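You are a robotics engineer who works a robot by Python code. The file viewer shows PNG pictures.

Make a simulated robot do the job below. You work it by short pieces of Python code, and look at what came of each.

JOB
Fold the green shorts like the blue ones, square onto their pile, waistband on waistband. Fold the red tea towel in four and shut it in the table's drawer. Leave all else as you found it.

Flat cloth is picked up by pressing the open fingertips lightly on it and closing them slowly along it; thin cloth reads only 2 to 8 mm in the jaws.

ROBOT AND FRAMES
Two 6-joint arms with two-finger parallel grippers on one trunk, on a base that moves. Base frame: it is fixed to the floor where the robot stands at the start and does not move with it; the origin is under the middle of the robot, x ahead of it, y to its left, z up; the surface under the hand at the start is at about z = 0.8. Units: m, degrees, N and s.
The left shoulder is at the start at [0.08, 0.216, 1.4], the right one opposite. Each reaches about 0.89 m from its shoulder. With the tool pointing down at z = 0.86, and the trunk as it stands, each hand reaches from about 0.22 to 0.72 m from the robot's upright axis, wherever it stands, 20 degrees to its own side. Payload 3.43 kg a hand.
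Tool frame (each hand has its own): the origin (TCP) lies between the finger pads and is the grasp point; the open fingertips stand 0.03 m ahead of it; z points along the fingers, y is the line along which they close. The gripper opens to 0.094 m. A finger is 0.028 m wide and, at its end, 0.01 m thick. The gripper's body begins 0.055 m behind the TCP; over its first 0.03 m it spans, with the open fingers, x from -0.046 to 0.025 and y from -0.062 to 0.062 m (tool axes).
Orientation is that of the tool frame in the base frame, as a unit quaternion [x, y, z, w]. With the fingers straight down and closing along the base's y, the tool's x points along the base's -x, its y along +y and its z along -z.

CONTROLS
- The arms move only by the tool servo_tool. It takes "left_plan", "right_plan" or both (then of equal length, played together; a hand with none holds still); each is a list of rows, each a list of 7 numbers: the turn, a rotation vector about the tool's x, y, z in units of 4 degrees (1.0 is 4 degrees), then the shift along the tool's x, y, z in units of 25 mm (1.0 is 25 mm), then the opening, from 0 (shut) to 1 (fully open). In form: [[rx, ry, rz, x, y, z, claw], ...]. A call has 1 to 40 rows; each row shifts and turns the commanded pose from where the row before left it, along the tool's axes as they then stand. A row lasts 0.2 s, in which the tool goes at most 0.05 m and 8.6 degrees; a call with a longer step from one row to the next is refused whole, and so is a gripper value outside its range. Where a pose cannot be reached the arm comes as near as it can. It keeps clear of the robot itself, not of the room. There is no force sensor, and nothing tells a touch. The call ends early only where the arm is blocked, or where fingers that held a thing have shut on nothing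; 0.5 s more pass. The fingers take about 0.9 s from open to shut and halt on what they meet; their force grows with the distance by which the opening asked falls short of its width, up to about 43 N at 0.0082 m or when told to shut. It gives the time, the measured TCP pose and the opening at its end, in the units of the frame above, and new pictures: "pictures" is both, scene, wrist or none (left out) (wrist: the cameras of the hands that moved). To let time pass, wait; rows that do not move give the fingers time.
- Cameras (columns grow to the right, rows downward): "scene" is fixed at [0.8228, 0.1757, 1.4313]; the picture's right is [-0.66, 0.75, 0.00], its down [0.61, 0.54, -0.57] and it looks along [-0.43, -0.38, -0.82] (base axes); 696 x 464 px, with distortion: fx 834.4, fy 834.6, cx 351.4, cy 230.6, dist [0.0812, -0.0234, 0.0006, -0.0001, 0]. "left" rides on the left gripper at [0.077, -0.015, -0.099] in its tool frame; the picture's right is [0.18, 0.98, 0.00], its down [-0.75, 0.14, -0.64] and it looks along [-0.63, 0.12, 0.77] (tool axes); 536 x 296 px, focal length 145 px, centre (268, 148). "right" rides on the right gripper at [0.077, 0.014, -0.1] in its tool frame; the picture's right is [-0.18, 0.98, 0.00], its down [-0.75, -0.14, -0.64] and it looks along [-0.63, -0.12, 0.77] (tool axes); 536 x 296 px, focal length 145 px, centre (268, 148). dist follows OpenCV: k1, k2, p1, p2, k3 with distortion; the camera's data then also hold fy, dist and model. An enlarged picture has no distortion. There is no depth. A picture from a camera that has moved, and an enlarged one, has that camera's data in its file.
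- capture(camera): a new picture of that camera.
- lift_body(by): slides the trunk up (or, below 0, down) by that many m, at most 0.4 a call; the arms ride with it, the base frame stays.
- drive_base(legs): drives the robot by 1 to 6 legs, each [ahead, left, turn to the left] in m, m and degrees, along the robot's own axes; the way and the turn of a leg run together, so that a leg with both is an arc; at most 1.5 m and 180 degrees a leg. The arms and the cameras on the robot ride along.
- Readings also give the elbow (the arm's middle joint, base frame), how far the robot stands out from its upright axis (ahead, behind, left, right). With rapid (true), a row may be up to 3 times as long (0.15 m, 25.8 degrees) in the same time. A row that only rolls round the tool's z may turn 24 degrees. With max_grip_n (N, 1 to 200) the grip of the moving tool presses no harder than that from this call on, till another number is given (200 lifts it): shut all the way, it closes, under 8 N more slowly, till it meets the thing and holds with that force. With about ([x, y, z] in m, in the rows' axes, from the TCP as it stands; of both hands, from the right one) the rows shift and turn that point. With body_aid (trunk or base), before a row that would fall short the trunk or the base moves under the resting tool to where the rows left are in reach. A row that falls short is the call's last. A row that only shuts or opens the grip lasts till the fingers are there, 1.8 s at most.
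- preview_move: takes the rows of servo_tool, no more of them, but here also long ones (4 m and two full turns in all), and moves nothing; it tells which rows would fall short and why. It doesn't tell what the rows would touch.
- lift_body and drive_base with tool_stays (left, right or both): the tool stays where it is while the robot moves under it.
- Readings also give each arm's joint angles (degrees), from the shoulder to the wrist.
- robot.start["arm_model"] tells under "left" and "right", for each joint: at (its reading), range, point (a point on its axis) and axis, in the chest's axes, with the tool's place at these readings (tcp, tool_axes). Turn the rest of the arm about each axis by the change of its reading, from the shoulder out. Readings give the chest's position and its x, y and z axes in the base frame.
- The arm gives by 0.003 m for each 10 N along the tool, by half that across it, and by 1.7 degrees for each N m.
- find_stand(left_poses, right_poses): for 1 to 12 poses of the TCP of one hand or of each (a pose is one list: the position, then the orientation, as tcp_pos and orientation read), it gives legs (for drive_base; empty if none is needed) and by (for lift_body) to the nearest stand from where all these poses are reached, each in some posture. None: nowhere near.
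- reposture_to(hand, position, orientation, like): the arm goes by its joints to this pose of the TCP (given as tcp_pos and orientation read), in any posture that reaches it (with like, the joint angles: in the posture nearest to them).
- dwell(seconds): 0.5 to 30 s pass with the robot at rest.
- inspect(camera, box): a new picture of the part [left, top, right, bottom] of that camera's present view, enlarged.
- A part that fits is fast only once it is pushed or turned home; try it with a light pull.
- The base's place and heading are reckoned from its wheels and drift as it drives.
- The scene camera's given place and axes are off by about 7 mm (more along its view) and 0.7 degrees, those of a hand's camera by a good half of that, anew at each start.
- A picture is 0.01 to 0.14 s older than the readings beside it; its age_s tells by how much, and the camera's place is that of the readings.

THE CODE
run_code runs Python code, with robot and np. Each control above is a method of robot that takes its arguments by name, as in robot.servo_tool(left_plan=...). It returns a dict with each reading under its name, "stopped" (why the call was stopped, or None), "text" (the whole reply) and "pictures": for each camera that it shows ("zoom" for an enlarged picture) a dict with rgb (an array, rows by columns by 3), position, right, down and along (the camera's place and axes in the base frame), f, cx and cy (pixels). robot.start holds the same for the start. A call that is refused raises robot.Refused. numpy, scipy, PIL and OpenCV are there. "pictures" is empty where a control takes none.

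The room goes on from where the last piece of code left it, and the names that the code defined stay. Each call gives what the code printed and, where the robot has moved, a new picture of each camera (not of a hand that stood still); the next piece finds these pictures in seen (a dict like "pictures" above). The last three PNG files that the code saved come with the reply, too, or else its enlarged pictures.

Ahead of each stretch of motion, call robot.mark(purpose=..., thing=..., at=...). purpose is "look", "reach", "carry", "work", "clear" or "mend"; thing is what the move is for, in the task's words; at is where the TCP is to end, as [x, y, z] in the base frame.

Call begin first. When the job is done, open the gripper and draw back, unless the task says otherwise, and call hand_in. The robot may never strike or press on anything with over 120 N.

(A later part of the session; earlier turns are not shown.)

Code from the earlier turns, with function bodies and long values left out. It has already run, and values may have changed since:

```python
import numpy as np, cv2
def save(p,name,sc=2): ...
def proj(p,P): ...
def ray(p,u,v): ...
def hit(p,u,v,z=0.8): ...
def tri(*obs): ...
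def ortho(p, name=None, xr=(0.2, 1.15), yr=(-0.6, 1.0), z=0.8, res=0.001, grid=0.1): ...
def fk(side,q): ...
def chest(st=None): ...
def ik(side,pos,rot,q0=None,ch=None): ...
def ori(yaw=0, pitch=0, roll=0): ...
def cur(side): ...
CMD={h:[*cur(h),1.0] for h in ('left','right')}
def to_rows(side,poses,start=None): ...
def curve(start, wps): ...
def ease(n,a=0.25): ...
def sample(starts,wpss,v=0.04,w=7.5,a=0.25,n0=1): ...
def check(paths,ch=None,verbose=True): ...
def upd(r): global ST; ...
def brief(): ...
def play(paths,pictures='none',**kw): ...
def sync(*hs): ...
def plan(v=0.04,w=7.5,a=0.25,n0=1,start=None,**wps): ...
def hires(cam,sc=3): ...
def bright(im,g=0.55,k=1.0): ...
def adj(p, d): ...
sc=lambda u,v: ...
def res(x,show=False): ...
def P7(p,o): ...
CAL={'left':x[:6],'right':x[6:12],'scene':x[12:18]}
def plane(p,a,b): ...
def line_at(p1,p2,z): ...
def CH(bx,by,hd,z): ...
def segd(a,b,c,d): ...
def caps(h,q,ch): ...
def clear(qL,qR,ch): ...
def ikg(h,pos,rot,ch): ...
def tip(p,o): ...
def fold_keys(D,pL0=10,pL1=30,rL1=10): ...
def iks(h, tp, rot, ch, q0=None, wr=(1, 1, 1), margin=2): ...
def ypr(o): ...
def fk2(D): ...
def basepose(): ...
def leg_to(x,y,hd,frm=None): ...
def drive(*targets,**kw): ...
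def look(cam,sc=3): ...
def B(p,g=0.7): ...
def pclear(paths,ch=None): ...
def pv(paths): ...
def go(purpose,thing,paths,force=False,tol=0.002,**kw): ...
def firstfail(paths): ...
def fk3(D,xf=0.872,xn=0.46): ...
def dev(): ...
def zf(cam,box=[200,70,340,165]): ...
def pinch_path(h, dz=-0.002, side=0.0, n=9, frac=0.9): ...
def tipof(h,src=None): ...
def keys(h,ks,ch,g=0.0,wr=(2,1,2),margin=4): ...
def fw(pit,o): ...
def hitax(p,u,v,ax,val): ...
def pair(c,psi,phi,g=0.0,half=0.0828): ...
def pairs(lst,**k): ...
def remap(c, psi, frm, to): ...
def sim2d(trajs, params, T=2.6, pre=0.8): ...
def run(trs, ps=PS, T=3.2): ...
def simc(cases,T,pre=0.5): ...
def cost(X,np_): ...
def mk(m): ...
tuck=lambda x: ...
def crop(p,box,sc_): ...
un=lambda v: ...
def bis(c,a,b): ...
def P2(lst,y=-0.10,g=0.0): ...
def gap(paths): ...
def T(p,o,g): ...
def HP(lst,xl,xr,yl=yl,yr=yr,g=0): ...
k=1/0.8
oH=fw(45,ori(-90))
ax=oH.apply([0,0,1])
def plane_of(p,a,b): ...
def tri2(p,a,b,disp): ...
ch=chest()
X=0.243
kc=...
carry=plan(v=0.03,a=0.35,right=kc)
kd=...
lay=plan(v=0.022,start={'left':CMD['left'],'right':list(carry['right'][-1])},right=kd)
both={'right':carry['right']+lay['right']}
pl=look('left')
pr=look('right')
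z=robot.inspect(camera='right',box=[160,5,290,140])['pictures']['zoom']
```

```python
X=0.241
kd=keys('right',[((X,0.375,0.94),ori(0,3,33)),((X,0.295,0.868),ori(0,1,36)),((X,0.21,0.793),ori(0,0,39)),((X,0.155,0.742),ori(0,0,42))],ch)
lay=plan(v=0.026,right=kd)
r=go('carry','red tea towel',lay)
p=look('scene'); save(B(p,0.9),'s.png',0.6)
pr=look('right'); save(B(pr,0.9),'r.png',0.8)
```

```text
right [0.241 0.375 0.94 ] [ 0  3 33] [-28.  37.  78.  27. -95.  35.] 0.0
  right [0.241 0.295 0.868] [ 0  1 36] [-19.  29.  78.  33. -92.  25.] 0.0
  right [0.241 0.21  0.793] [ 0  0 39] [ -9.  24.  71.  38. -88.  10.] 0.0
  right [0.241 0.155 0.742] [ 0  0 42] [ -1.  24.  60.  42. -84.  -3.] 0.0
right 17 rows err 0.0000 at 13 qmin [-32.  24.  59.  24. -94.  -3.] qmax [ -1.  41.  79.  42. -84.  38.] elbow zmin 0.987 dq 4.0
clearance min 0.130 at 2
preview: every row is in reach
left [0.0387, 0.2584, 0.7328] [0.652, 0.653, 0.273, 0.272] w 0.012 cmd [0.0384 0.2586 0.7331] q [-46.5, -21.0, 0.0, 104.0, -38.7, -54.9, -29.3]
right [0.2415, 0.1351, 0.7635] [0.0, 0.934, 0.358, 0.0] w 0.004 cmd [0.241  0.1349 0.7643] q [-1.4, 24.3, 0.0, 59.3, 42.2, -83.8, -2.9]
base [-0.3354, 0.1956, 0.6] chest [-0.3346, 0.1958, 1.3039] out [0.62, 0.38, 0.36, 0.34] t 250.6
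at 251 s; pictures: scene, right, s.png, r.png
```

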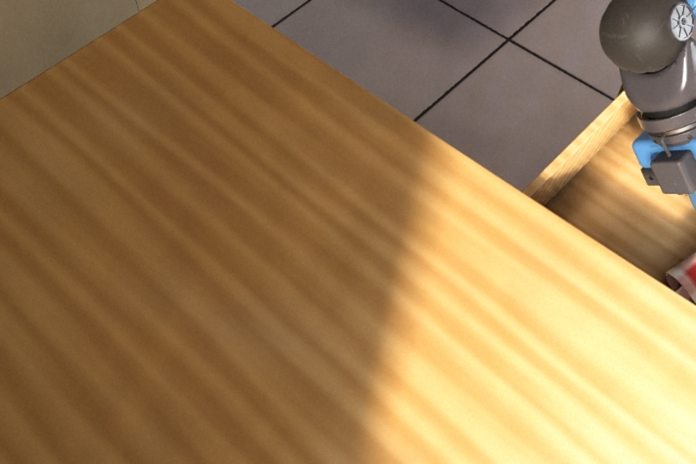

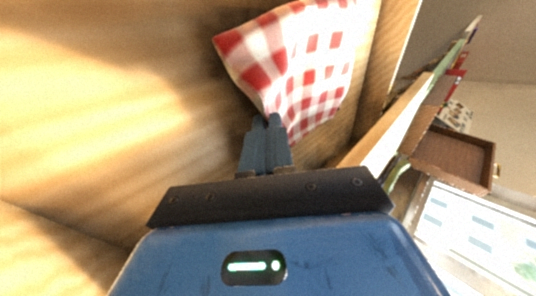

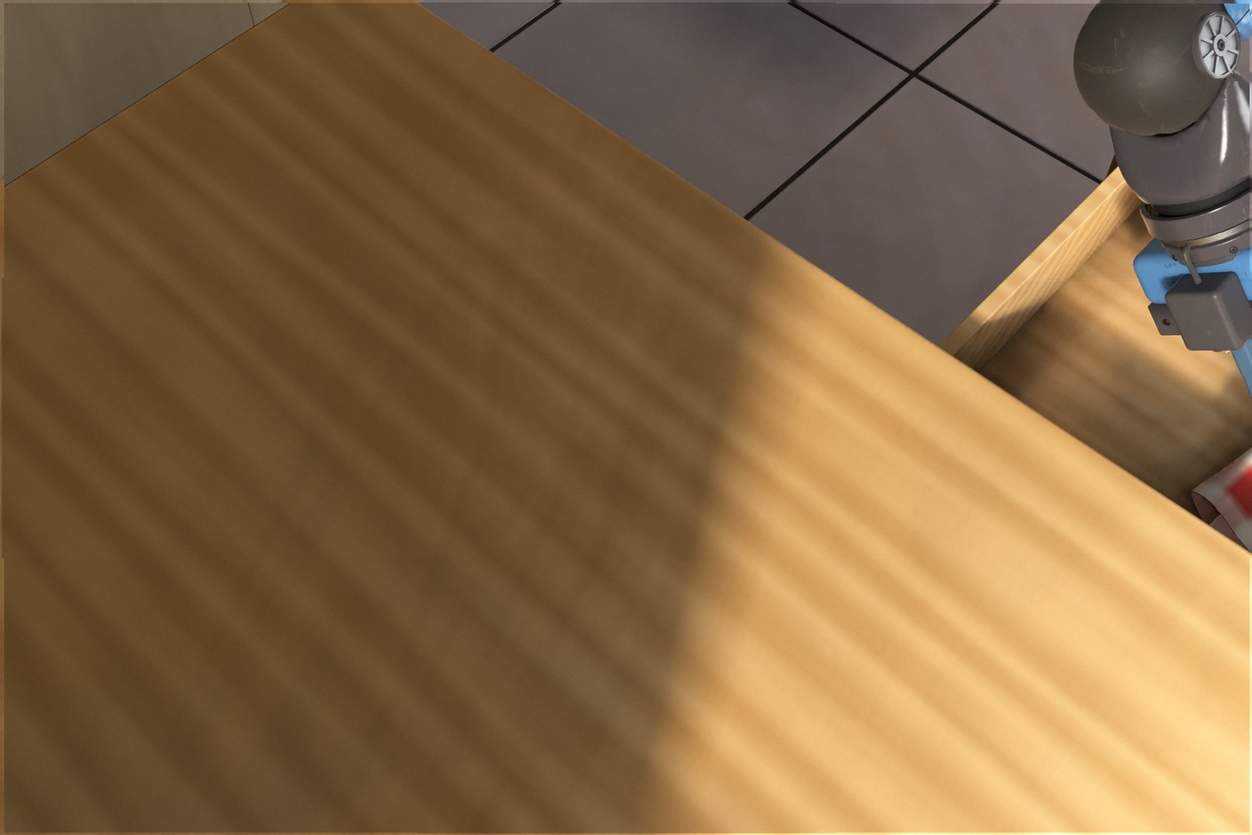

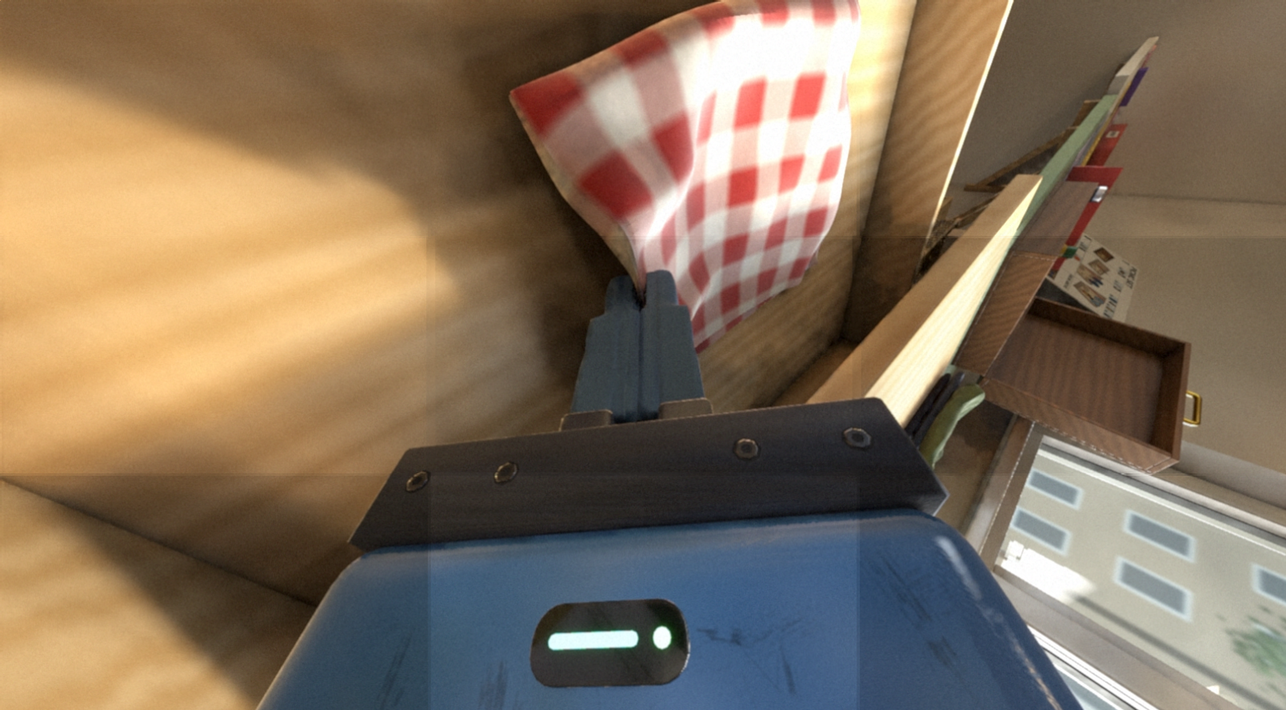

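```python
for uv in((5,480),(160,540),(315,603)): print('R wall/floor',hitax(pr,uv[0]*k,uv[1]*k,1,-0.021).round(4))
for uv in((913,10),(880,170),(845,335)): print('L wall/floor',hitax(pr,uv[0]*k,uv[1]*k,1,0.501).round(4))
ortho(B(pr,0.9),'or.png',xr=(0.08,0.45),yr=(0.0,0.52),z=0.708,res=0.0005,grid=0.05)
```

```text
R wall/floor [ 0.2142 -0.021   0.6986]
R wall/floor [ 0.2508 -0.021   0.698 ]
R wall/floor [ 0.3144 -0.021   0.6984]
L wall/floor [0.1682 0.501  0.6972]
L wall/floor [0.2859 0.501  0.6999]
L wall/floor [0.4948 0.501  0.7035]
at 251 s; pictures: or.png
```

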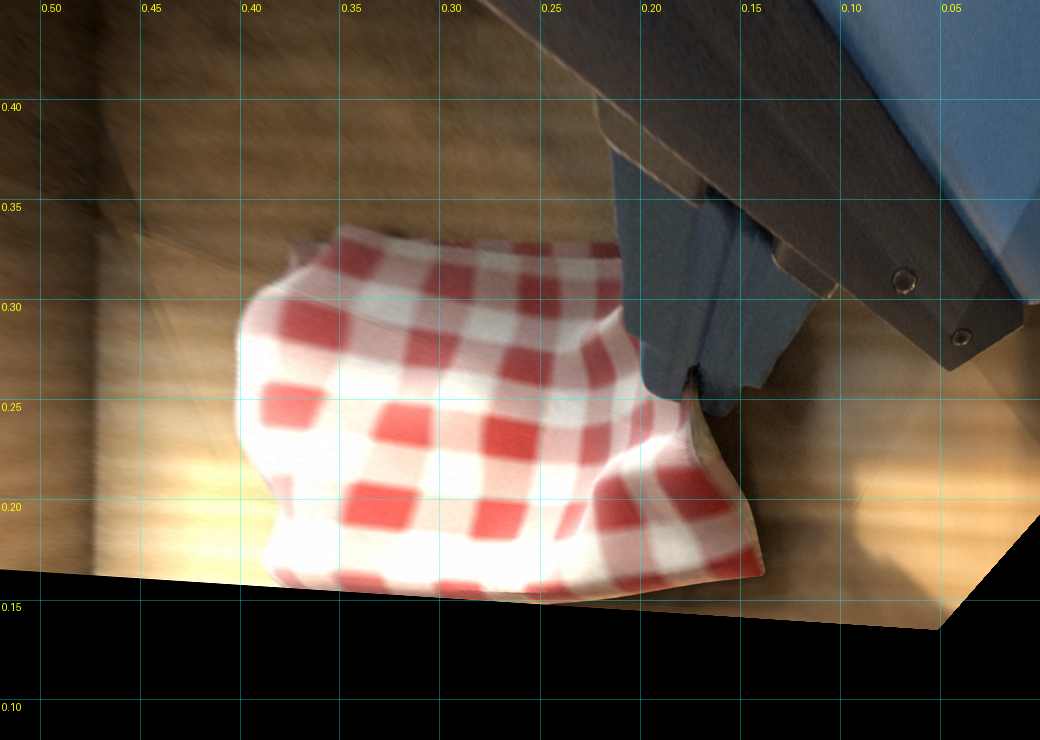

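```python
z=robot.inspect(camera='right',box=[270,0,380,80])['pictures']['zoom']; save(B(z,1.3),'z.png',1.7)
z=robot.inspect(camera='right',box=[270,70,380,150])['pictures']['zoom']; save(B(z,1.0),'z2.png',1.7)
```

```text
at 251 s; pictures: z.png, z2.png
```

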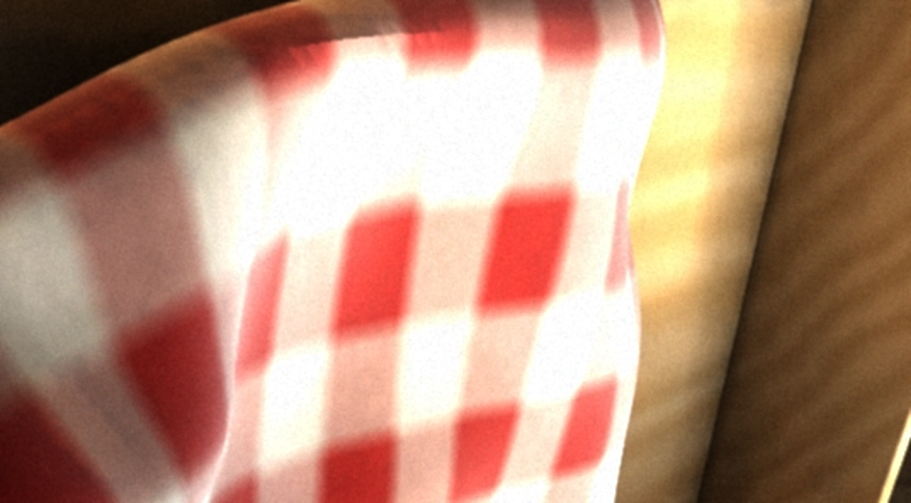

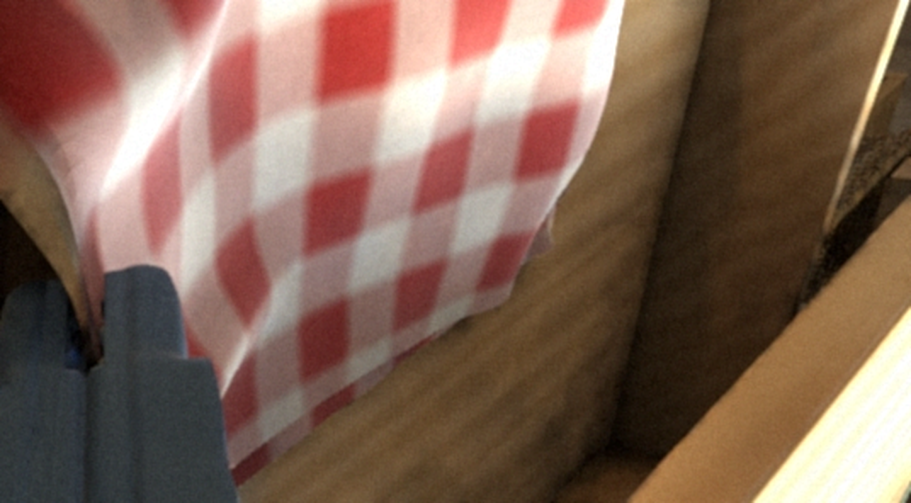

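```python
kd=keys('right',[((X,0.128,0.732),ori(0,0,39)),((X,0.105,0.726),ori(0,0,35))],ch)
lay=plan(v=0.014,right=kd)
r=go('carry','red tea towel',lay)
p=look('scene'); save(crop(B(p,0.9),(1500,200,2088,1000)) if False else B(p,0.9),'s.png',0.5)
pr=look('right'); save(B(pr,1.0),'r.png',0.8)
ortho(B(pr,1.0),'or.png',xr=(0.08,0.45),yr=(0.0,0.52),z=0.708,res=0.0005,grid=0.05)
```

```text
right [0.241 0.128 0.732] [ 0  0 39] [  1.  24.  59.  39. -85.  -4.] 0.0
  right [0.241 0.105 0.726] [ 0  0 35] [  2.  24.  60.  35. -86.  -4.] 0.0
right 5 rows err 0.0000 at 0 qmin [ -1.  24.  59.  35. -86.  -4.] qmax [  2.  24.  60.  41. -84.  -3.] elbow zmin 0.988 dq 2.0
clearance min 0.163 at 0
preview: every row is in reach
left [0.0386, 0.2585, 0.7328] [0.652, 0.653, 0.273, 0.272] w 0.012 cmd [0.0384 0.2586 0.7331] q [-46.5, -21.0, 0.0, 104.0, -38.7, -55.0, -29.2]
right [0.242, 0.0877, 0.7495] [0.0, 0.953, 0.302, 0.0] w 0.004 cmd [0.241  0.0878 0.7506] q [2.0, 24.4, 0.0, 59.2, 35.3, -85.6, -4.8]
base [-0.3354, 0.1956, 0.6] chest [-0.3347, 0.1958, 1.3039] out [0.62, 0.38, 0.36, 0.34] t 252.1
at 252 s; pictures: scene, right, s.png, r.png, or.png
```

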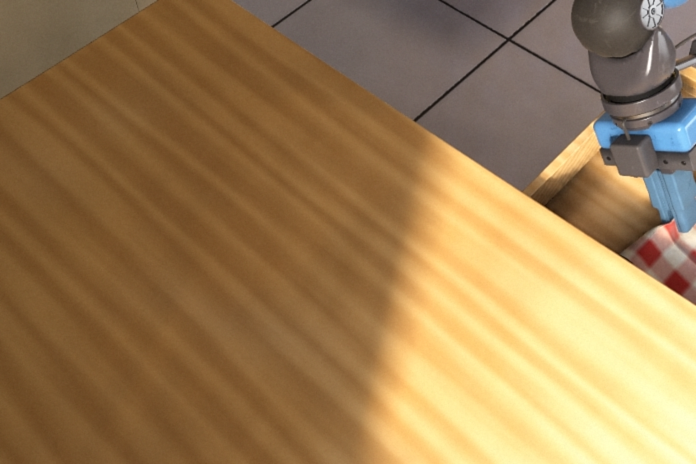

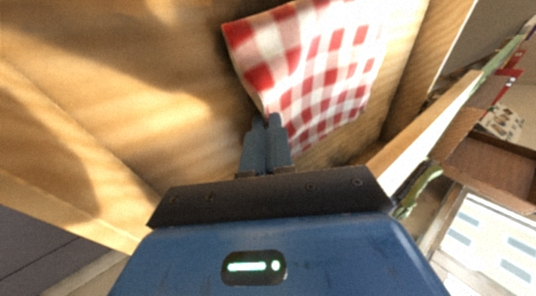

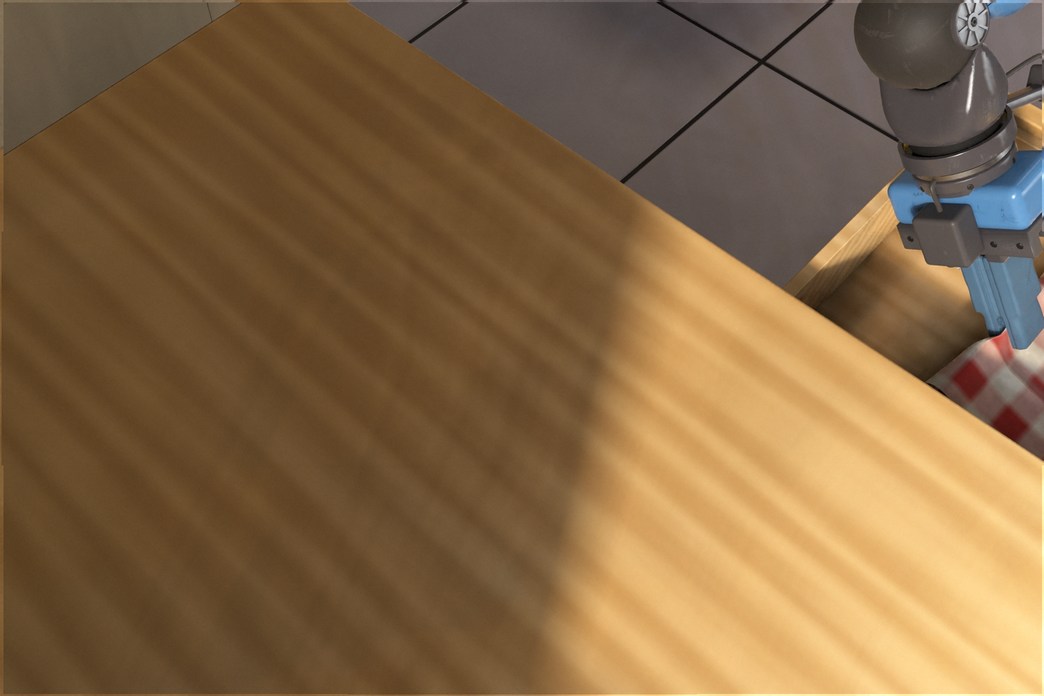

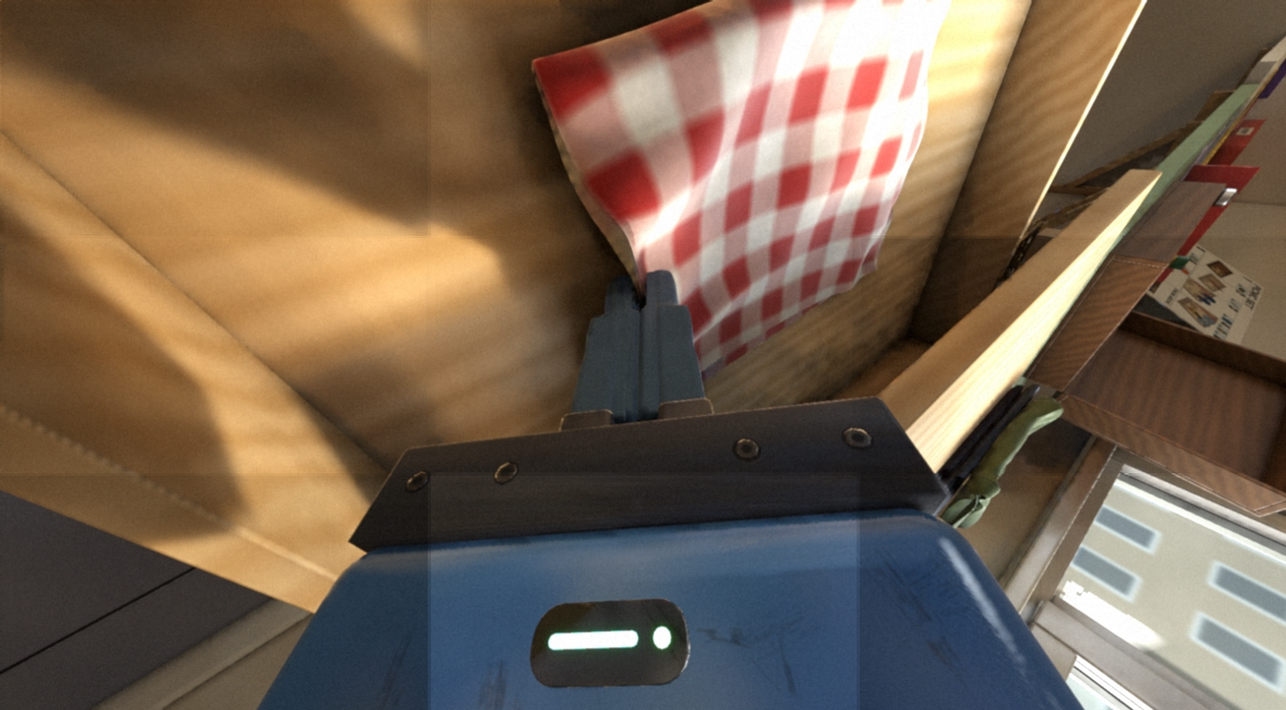

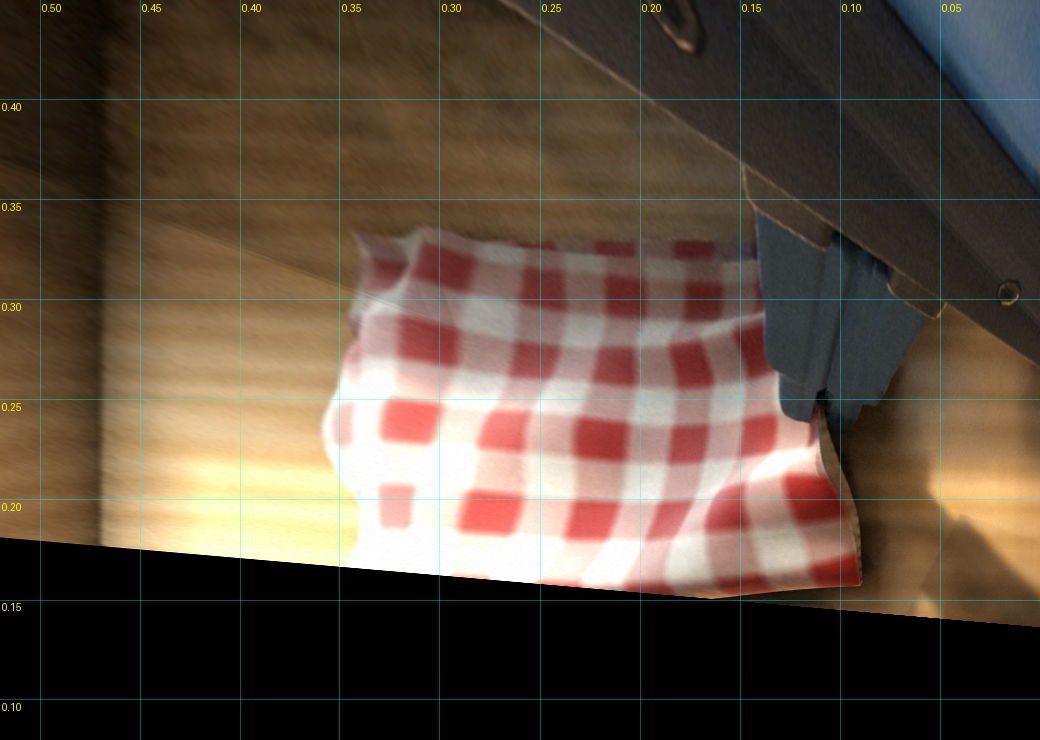

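```python
oR=ori(0,0,35); axr=oR.apply([0,0,1]); t0=np.array([X,0.102,0.7165])
path=[T((X,0.1035,0.721),oR,0),T(t0,oR,0.0),T(t0,oR,0.28),T(t0-0.008*axr,oR,0.28),T(t0-0.022*axr,oR,0.28),T(t0-0.04*axr,oR,0.28)]
mv=plan(v=0.03,start={'left':CMD['left'],'right':list(path[-1])},right=[T((X+0.005,0.085,0.80),ori(0,0,25),0.28),T((X+0.03,0.14,0.88),ori(0,0,15),0.28)])
r=go('clear','red tea towel',{'right':path+mv['right']})
pr=look('right'); save(B(pr,1.0),'r.png',0.8)
ortho(B(pr,1.0),'or.png',xr=(0.1,0.4),yr=(0.0,0.45),z=0.708,res=0.0004,grid=0.05)
```

```text
right 13 rows err 0.0000 at 11 qmin [ -10.   23.   57.   16. -109.   -6.] qmax [  5.  32.  82.  35. -84.  16.] elbow zmin 0.985 dq 6.0
clearance min 0.179 at 12
preview: every row is in reach
left [0.0387, 0.2585, 0.7328] [0.652, 0.653, 0.274, 0.271] w 0.012 cmd [0.0384 0.2586 0.7331] q [-46.5, -21.0, 0.0, 104.0, -38.8, -55.1, -29.2]
right [0.2716, 0.1323, 0.908] [0.0, 0.991, 0.131, -0.002] w 0.026 cmd [0.271  0.1322 0.909 ] q [-10.0, 32.6, 0.0, 80.0, 15.7, -109.3, 16.2]
base [-0.3354, 0.1956, 0.6] chest [-0.3346, 0.196, 1.3039] out [0.65, 0.38, 0.36, 0.34] t 255.6
at 256 s; pictures: scene, right, r.png, or.png
```

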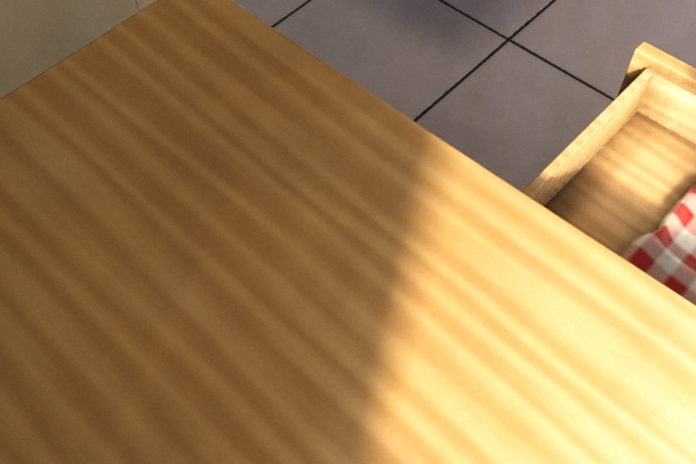

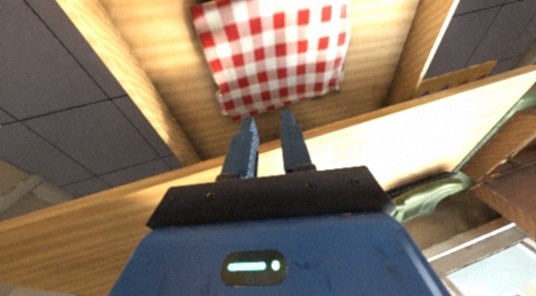

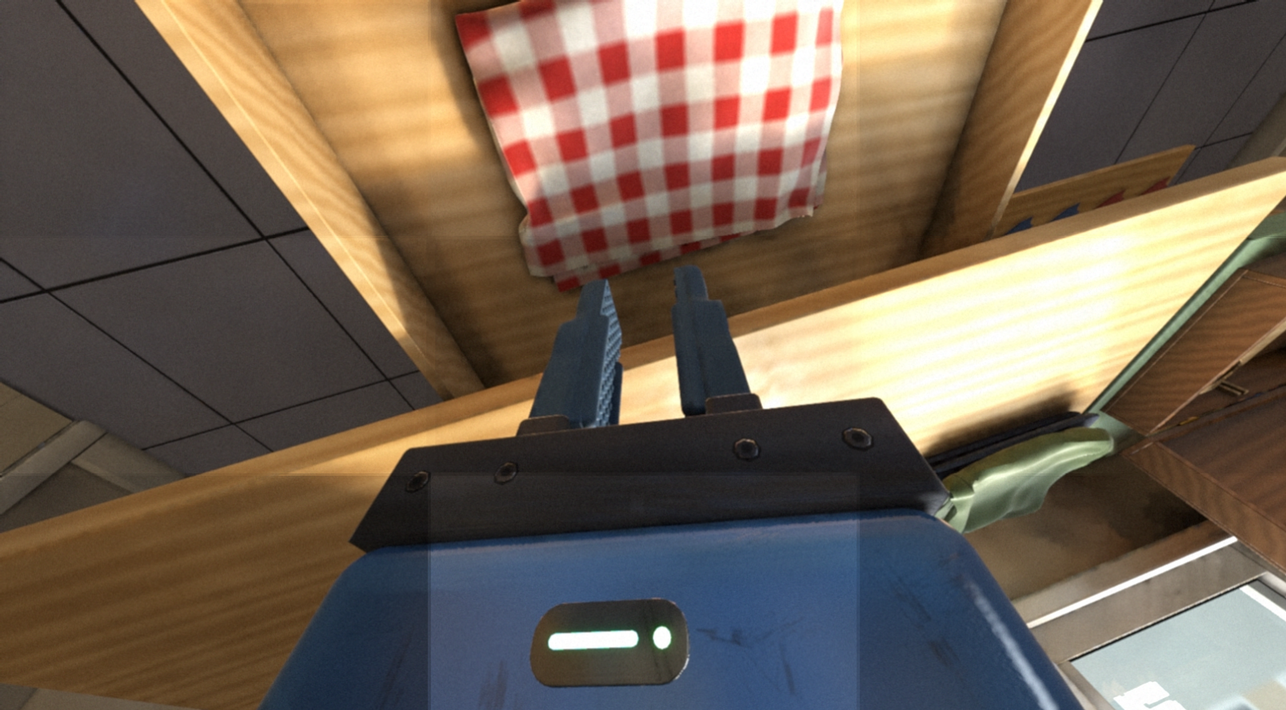

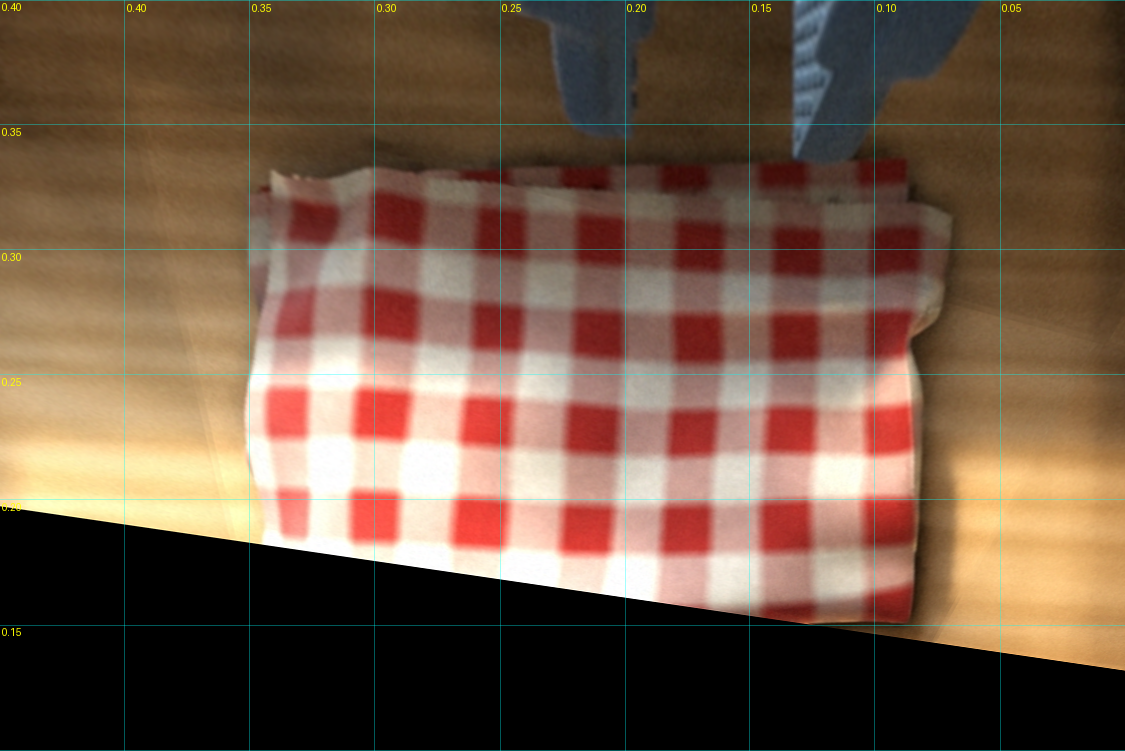

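```python
z=robot.inspect(camera='right',box=[290,50,370,110])['pictures']['zoom']; save(B(z,0.8),'z.png',2.2)
z=robot.inspect(camera='right',box=[290,0,370,60])['pictures']['zoom']; save(B(z,1.3),'z2.png',2.2)
z=robot.inspect(camera='scene',box=[600,170,696,310])['pictures']['zoom']; save(B(z,0.9),'z3.png',1.5)
```

```text
at 256 s; pictures: z.png, z2.png, z3.png
```

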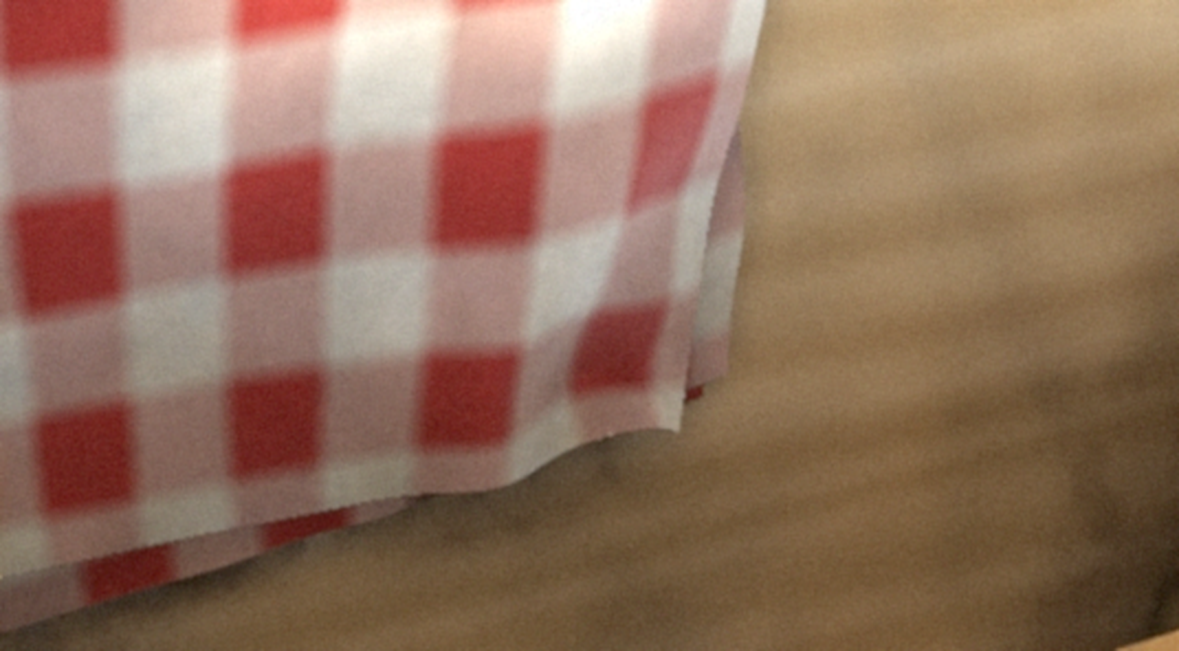

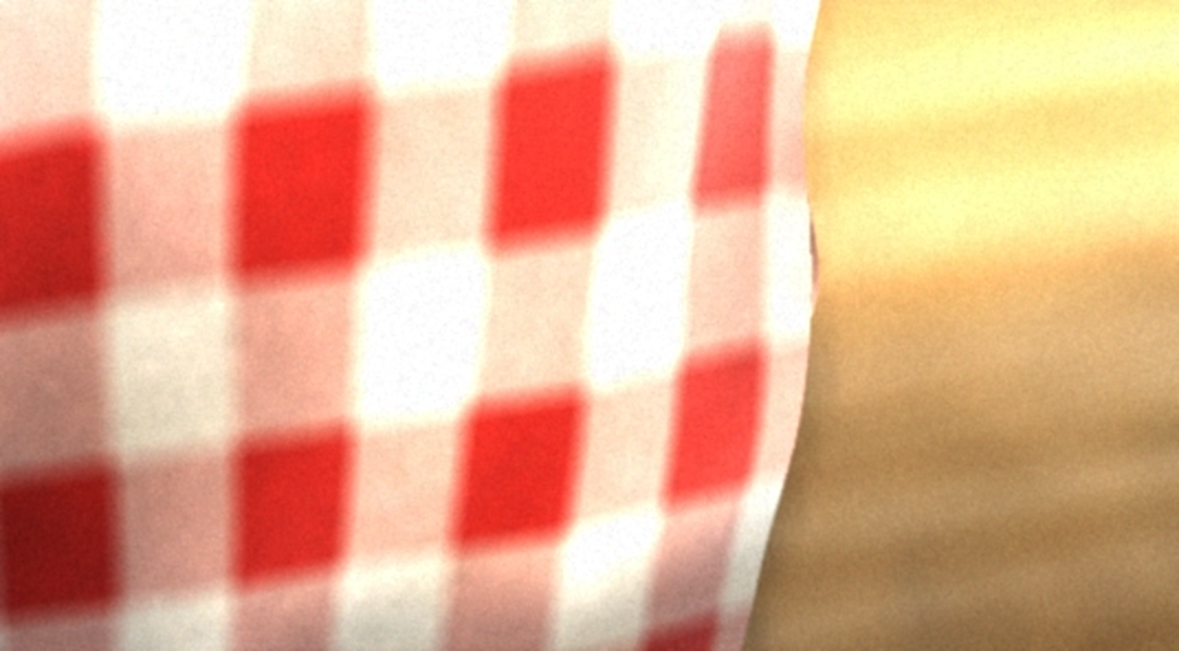

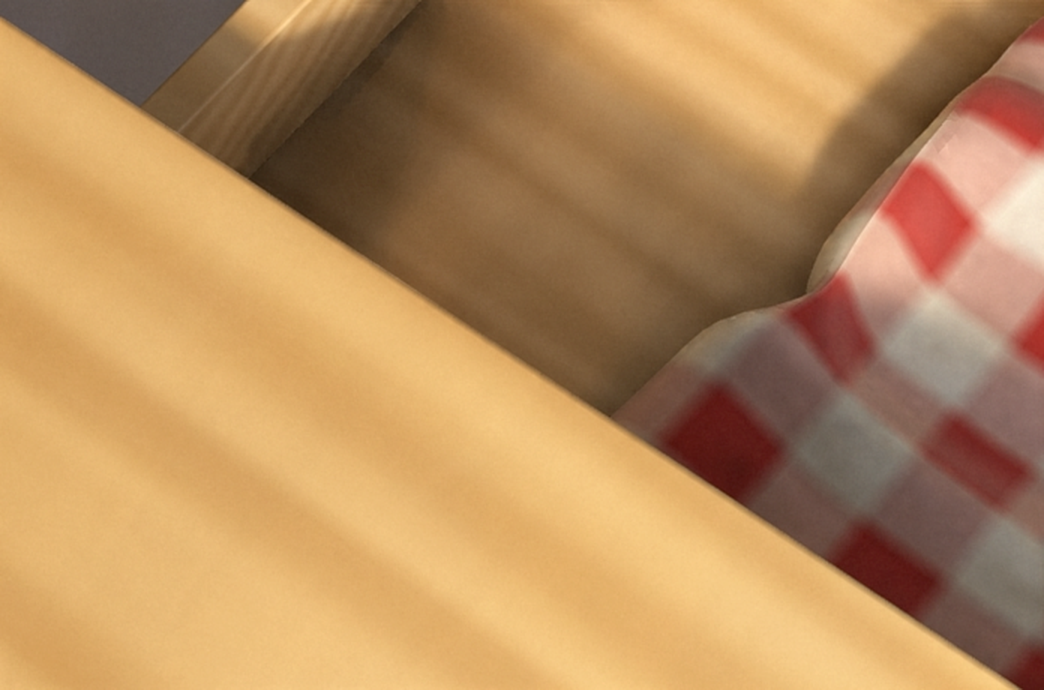

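```python
pH=np.array(CMD['left'][0])
rel=[(pH,oH,0.33),(pH-0.012*ax,oH,0.33),(pH-0.03*ax,oH,0.33)]
oV=ori(0,0,-55)
st={'left':list(rel[-1]),'right':CMD['right']}
ks=keys('left',[((0.03,0.36,0.81),fw(30,ori(-65,0,-15))),((0.15,0.52,0.84),ori(-25,10,-40)),((0.27,0.57,0.80),oV)],ch,g=0.33)
mv=plan(v=0.04,w=8,start=st,left=ks)
paths={'left':rel+mv['left']}
check(paths); pclear(paths); pv(paths)
print([ (q[0]+q[1].apply([0,0,.03])).round(3).tolist() for q in paths['left']])
print(paths['left'][-1][0]+paths['left'][-1][1].apply([0.077,-0.015,-0.099]))
```

```text
left [0.03 0.36 0.81] [-68  12  13] [ -7. -19. 131.   4. -95. -59.] 0.0
  left [0.15 0.52 0.84] [-25  33 -26] [  35.   12.   95.   44. -111.  -54.] 0.0
  left [0.27 0.57 0.8 ] [  4  12 -49] [ 34.  51.  16.  46. -90. -46.] 0.0
left 23 rows err 0.0000 at 5 qmin [ -51.  -25.   16.  -39. -112.  -64.] qmax [ 35.  52. 131.  46. -55. -28.] elbow zmin 0.940 dq 19.0
clearance min 0.175 at 4
preview: every row is in reach
[[0.06, 0.259, 0.712], [0.051, 0.259, 0.72], [0.038, 0.259, 0.733], [0.038, 0.264, 0.74], [0.037, 0.273, 0.749], [0.036, 0.285, 0.761], [0.034, 0.3, 0.775], [0.033, 0.318, 0.79], [0.031, 0.339, 0.802], [0.03, 0.36, 0.81], [0.036, 0.384, 0.816], [0.049, 0.411, 0.822], [0.068, 0.439, 0.828], [0.091, 0.467, 0.832], [0.115, 0.493, 0.836], [0.14, 0.513, 0.839], [0.162, 0.528, 0.839], [0.186, 0.542, 0.835], [0.209, 0.553, 0.827], [0.23, 0.561, 0.819], [0.247, 0.565, 0.811], [0.261, 0.568, 0.804], [0.27, 0.57, 0.8]]
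[0.1684 0.6504 0.8774]
at 256 s; pictures: scene
```

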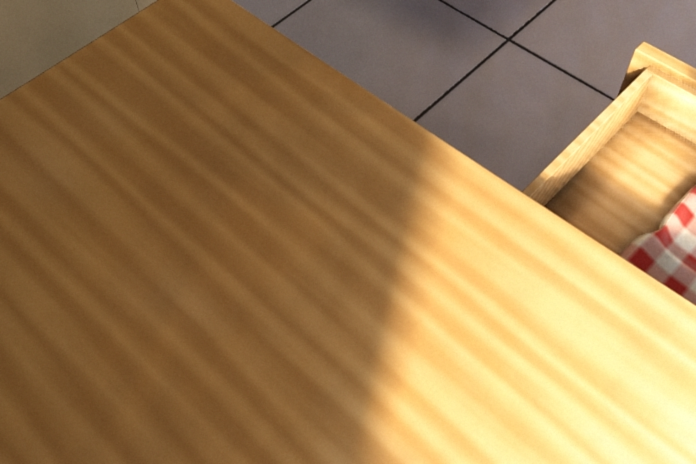

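```python
ks=keys('left',[((0.035,0.36,0.81),fw(30,ori(-65,0,-12))),((0.14,0.51,0.835),ori(-22,25,-32)),((0.245,0.56,0.80),ori(0,12,-52))],ch,g=0.33)
mv=plan(v=0.04,w=8,start=st,left=ks)
r=go('look','red tea towel in the drawer',{'left':rel+mv['left']})
pl=look('left'); save(B(pl,0.9),'l.png',0.8)
uv=proj(pl,np.array([[0.16,0.345,0.705],[0.335,0.345,0.705],[0.24,0.085,0.71]]))/3; print(uv)
u0,v0=uv.min(0)-12; u1,v1=uv.max(0)+12
z=robot.inspect(camera='left',box=[int(max(u0,0)),int(max(v0,0)),int(u1),int(v1)])['pictures']['zoom']; save(B(z,0.9),'z.png',2.0)
```

```text
left [0.035 0.36  0.81 ] [-68  12  16] [ -9. -20. 132.   2. -91. -58.] 0.0
  left [0.14  0.51  0.835] [-22  32 -28] [  35.   10.   97.   44. -111.  -51.] 0.0
  left [0.245 0.56  0.8  ] [  0  12 -52] [ 35.  48.  22.  46. -97. -47.] 0.0
left 22 rows err 0.0000 at 13 qmin [ -51.  -26.   22.  -39. -112.  -63.] qmax [ 35.  48. 131.  47. -55. -28.] elbow zmin 0.940 dq 17.0
clearance min 0.176 at 3
preview: every row is in reach
left [0.2414, 0.5838, 0.8177] [0.047, 0.893, -0.438, 0.094] w 0.031 cmd [0.2412 0.5836 0.8181] q [34.6, 48.3, 0.0, 20.5, 46.3, -96.4, -47.8]
right [0.2718, 0.1328, 0.9076] [-0.001, 0.991, 0.131, -0.002] w 0.026 cmd [0.271  0.1322 0.909 ] q [-9.9, 32.6, 0.0, 80.0, 15.8, -109.2, 16.1]
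base [-0.3354, 0.1956, 0.6] chest [-0.3342, 0.1965, 1.3039] out [0.65, 0.38, 0.61, 0.34] t 260.9
[[238.9806   1.384 ]
 [247.7749  98.7131]
 [199.1795  34.9756]]
at 261 s; pictures: scene, left, l.png, z.png
```

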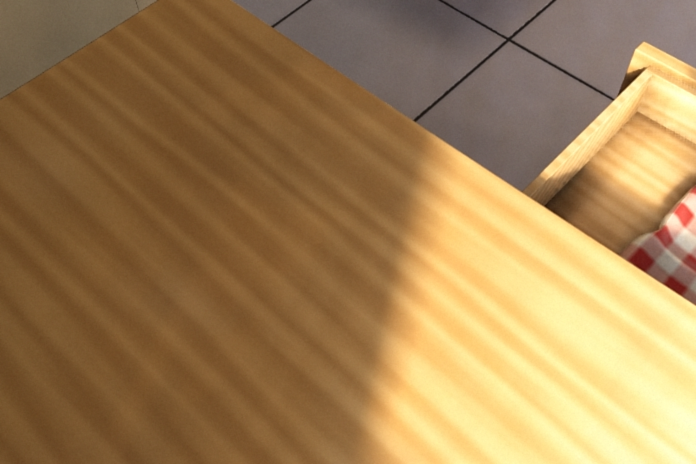

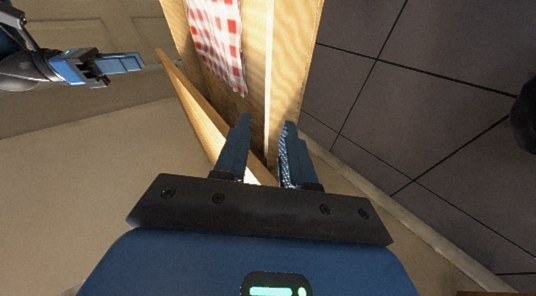

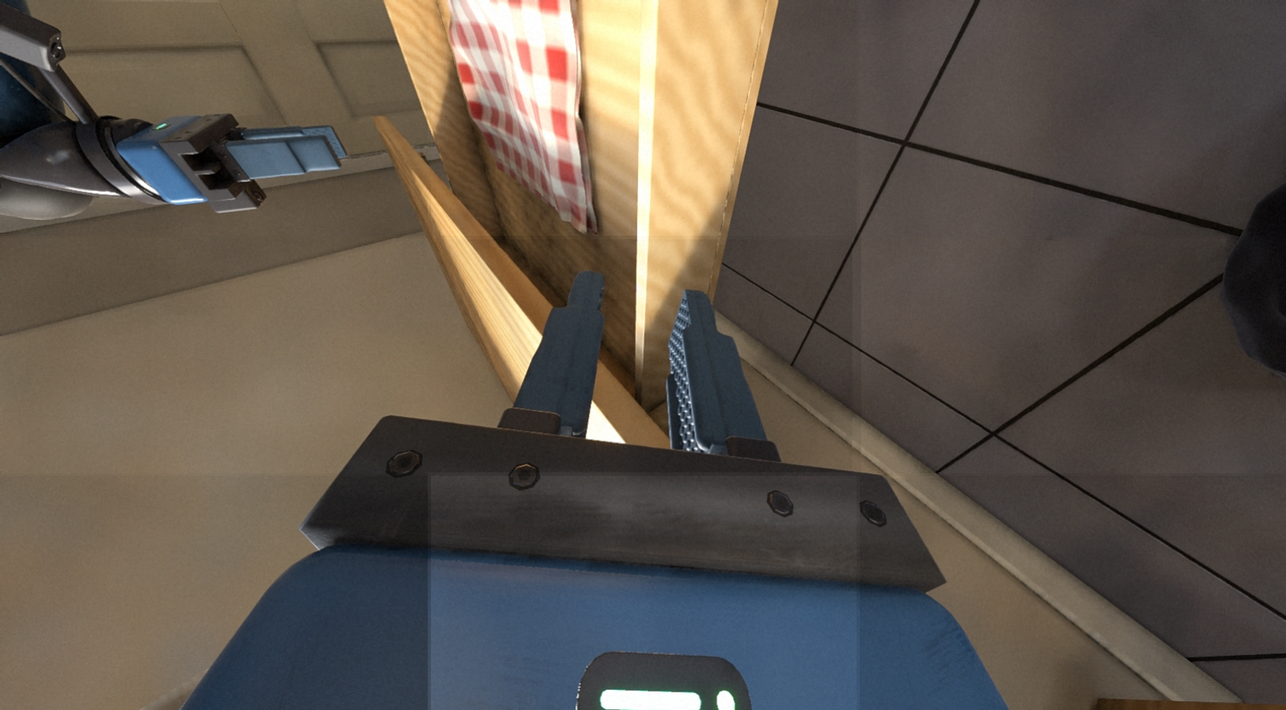

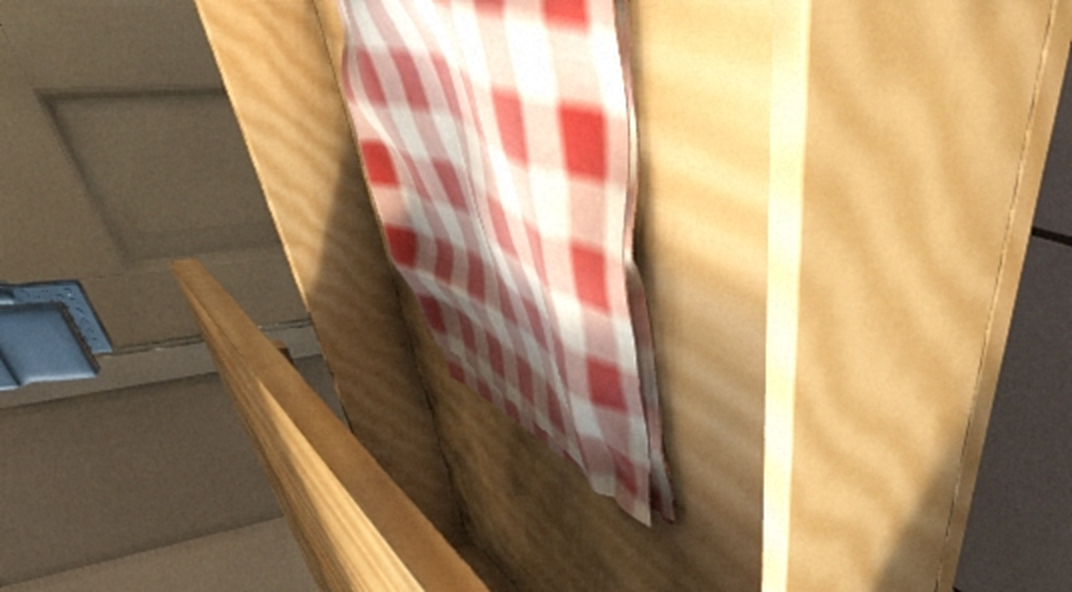

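```python
zl=adj(z,CAL['left'])
s=2.0
Lc={(1,4):(583,140),(1,3):(590,275),(1,2):(607,385),(1,1):(628,470),(2,4):(508,128),(2,1):(597,455)}
Rc={(1,4):(826,25),(1,3):(821,95),(1,2):(812,152),(1,1):(795,199),(2,4):(784,33),(2,1):(765,209)}
for kk in Lc:
    P_,e=tri((zl,Lc[kk][0]/s,Lc[kk][1]/s),(pr,Rc[kk][0]*k,Rc[kk][1]*k)); print(kk,P_.round(4),np.round(e,4))
z=robot.inspect(camera='left',box=[180,0,260,50])['pictures']['zoom']; im=np.rot90(B(z,1.2)['rgb'],-1); save(np.ascontiguousarray(im),'z.png',2.2)
z2=robot.inspect(camera='left',box=[195,45,265,105])['pictures']['zoom']; im=np.rot90(B(z2,0.8)['rgb'],-1); save(np.ascontiguousarray(im),'z2.png',2.2)
ortho(B(pl,1.0),'ol.png',xr=(0.1,0.4),yr=(0.0,0.45),z=0.708,res=0.0004,grid=0.05)
```

```text
(1, 4) [0.1936 0.3281 0.7153] [0.0002 0.0002]
(1, 3) [0.2335 0.3277 0.7193] [0.0002 0.0002]
(1, 2) [0.2729 0.3268 0.7177] [0.0005 0.0005]
(1, 1) [0.3123 0.321  0.7095] [0.0016 0.0016]
(2, 4) [0.1932 0.2893 0.7262] [0.0003 0.0003]
(2, 1) [0.3147 0.291  0.7101] [0.0027 0.0027]
at 261 s; pictures: z.png, z2.png, ol.png
```

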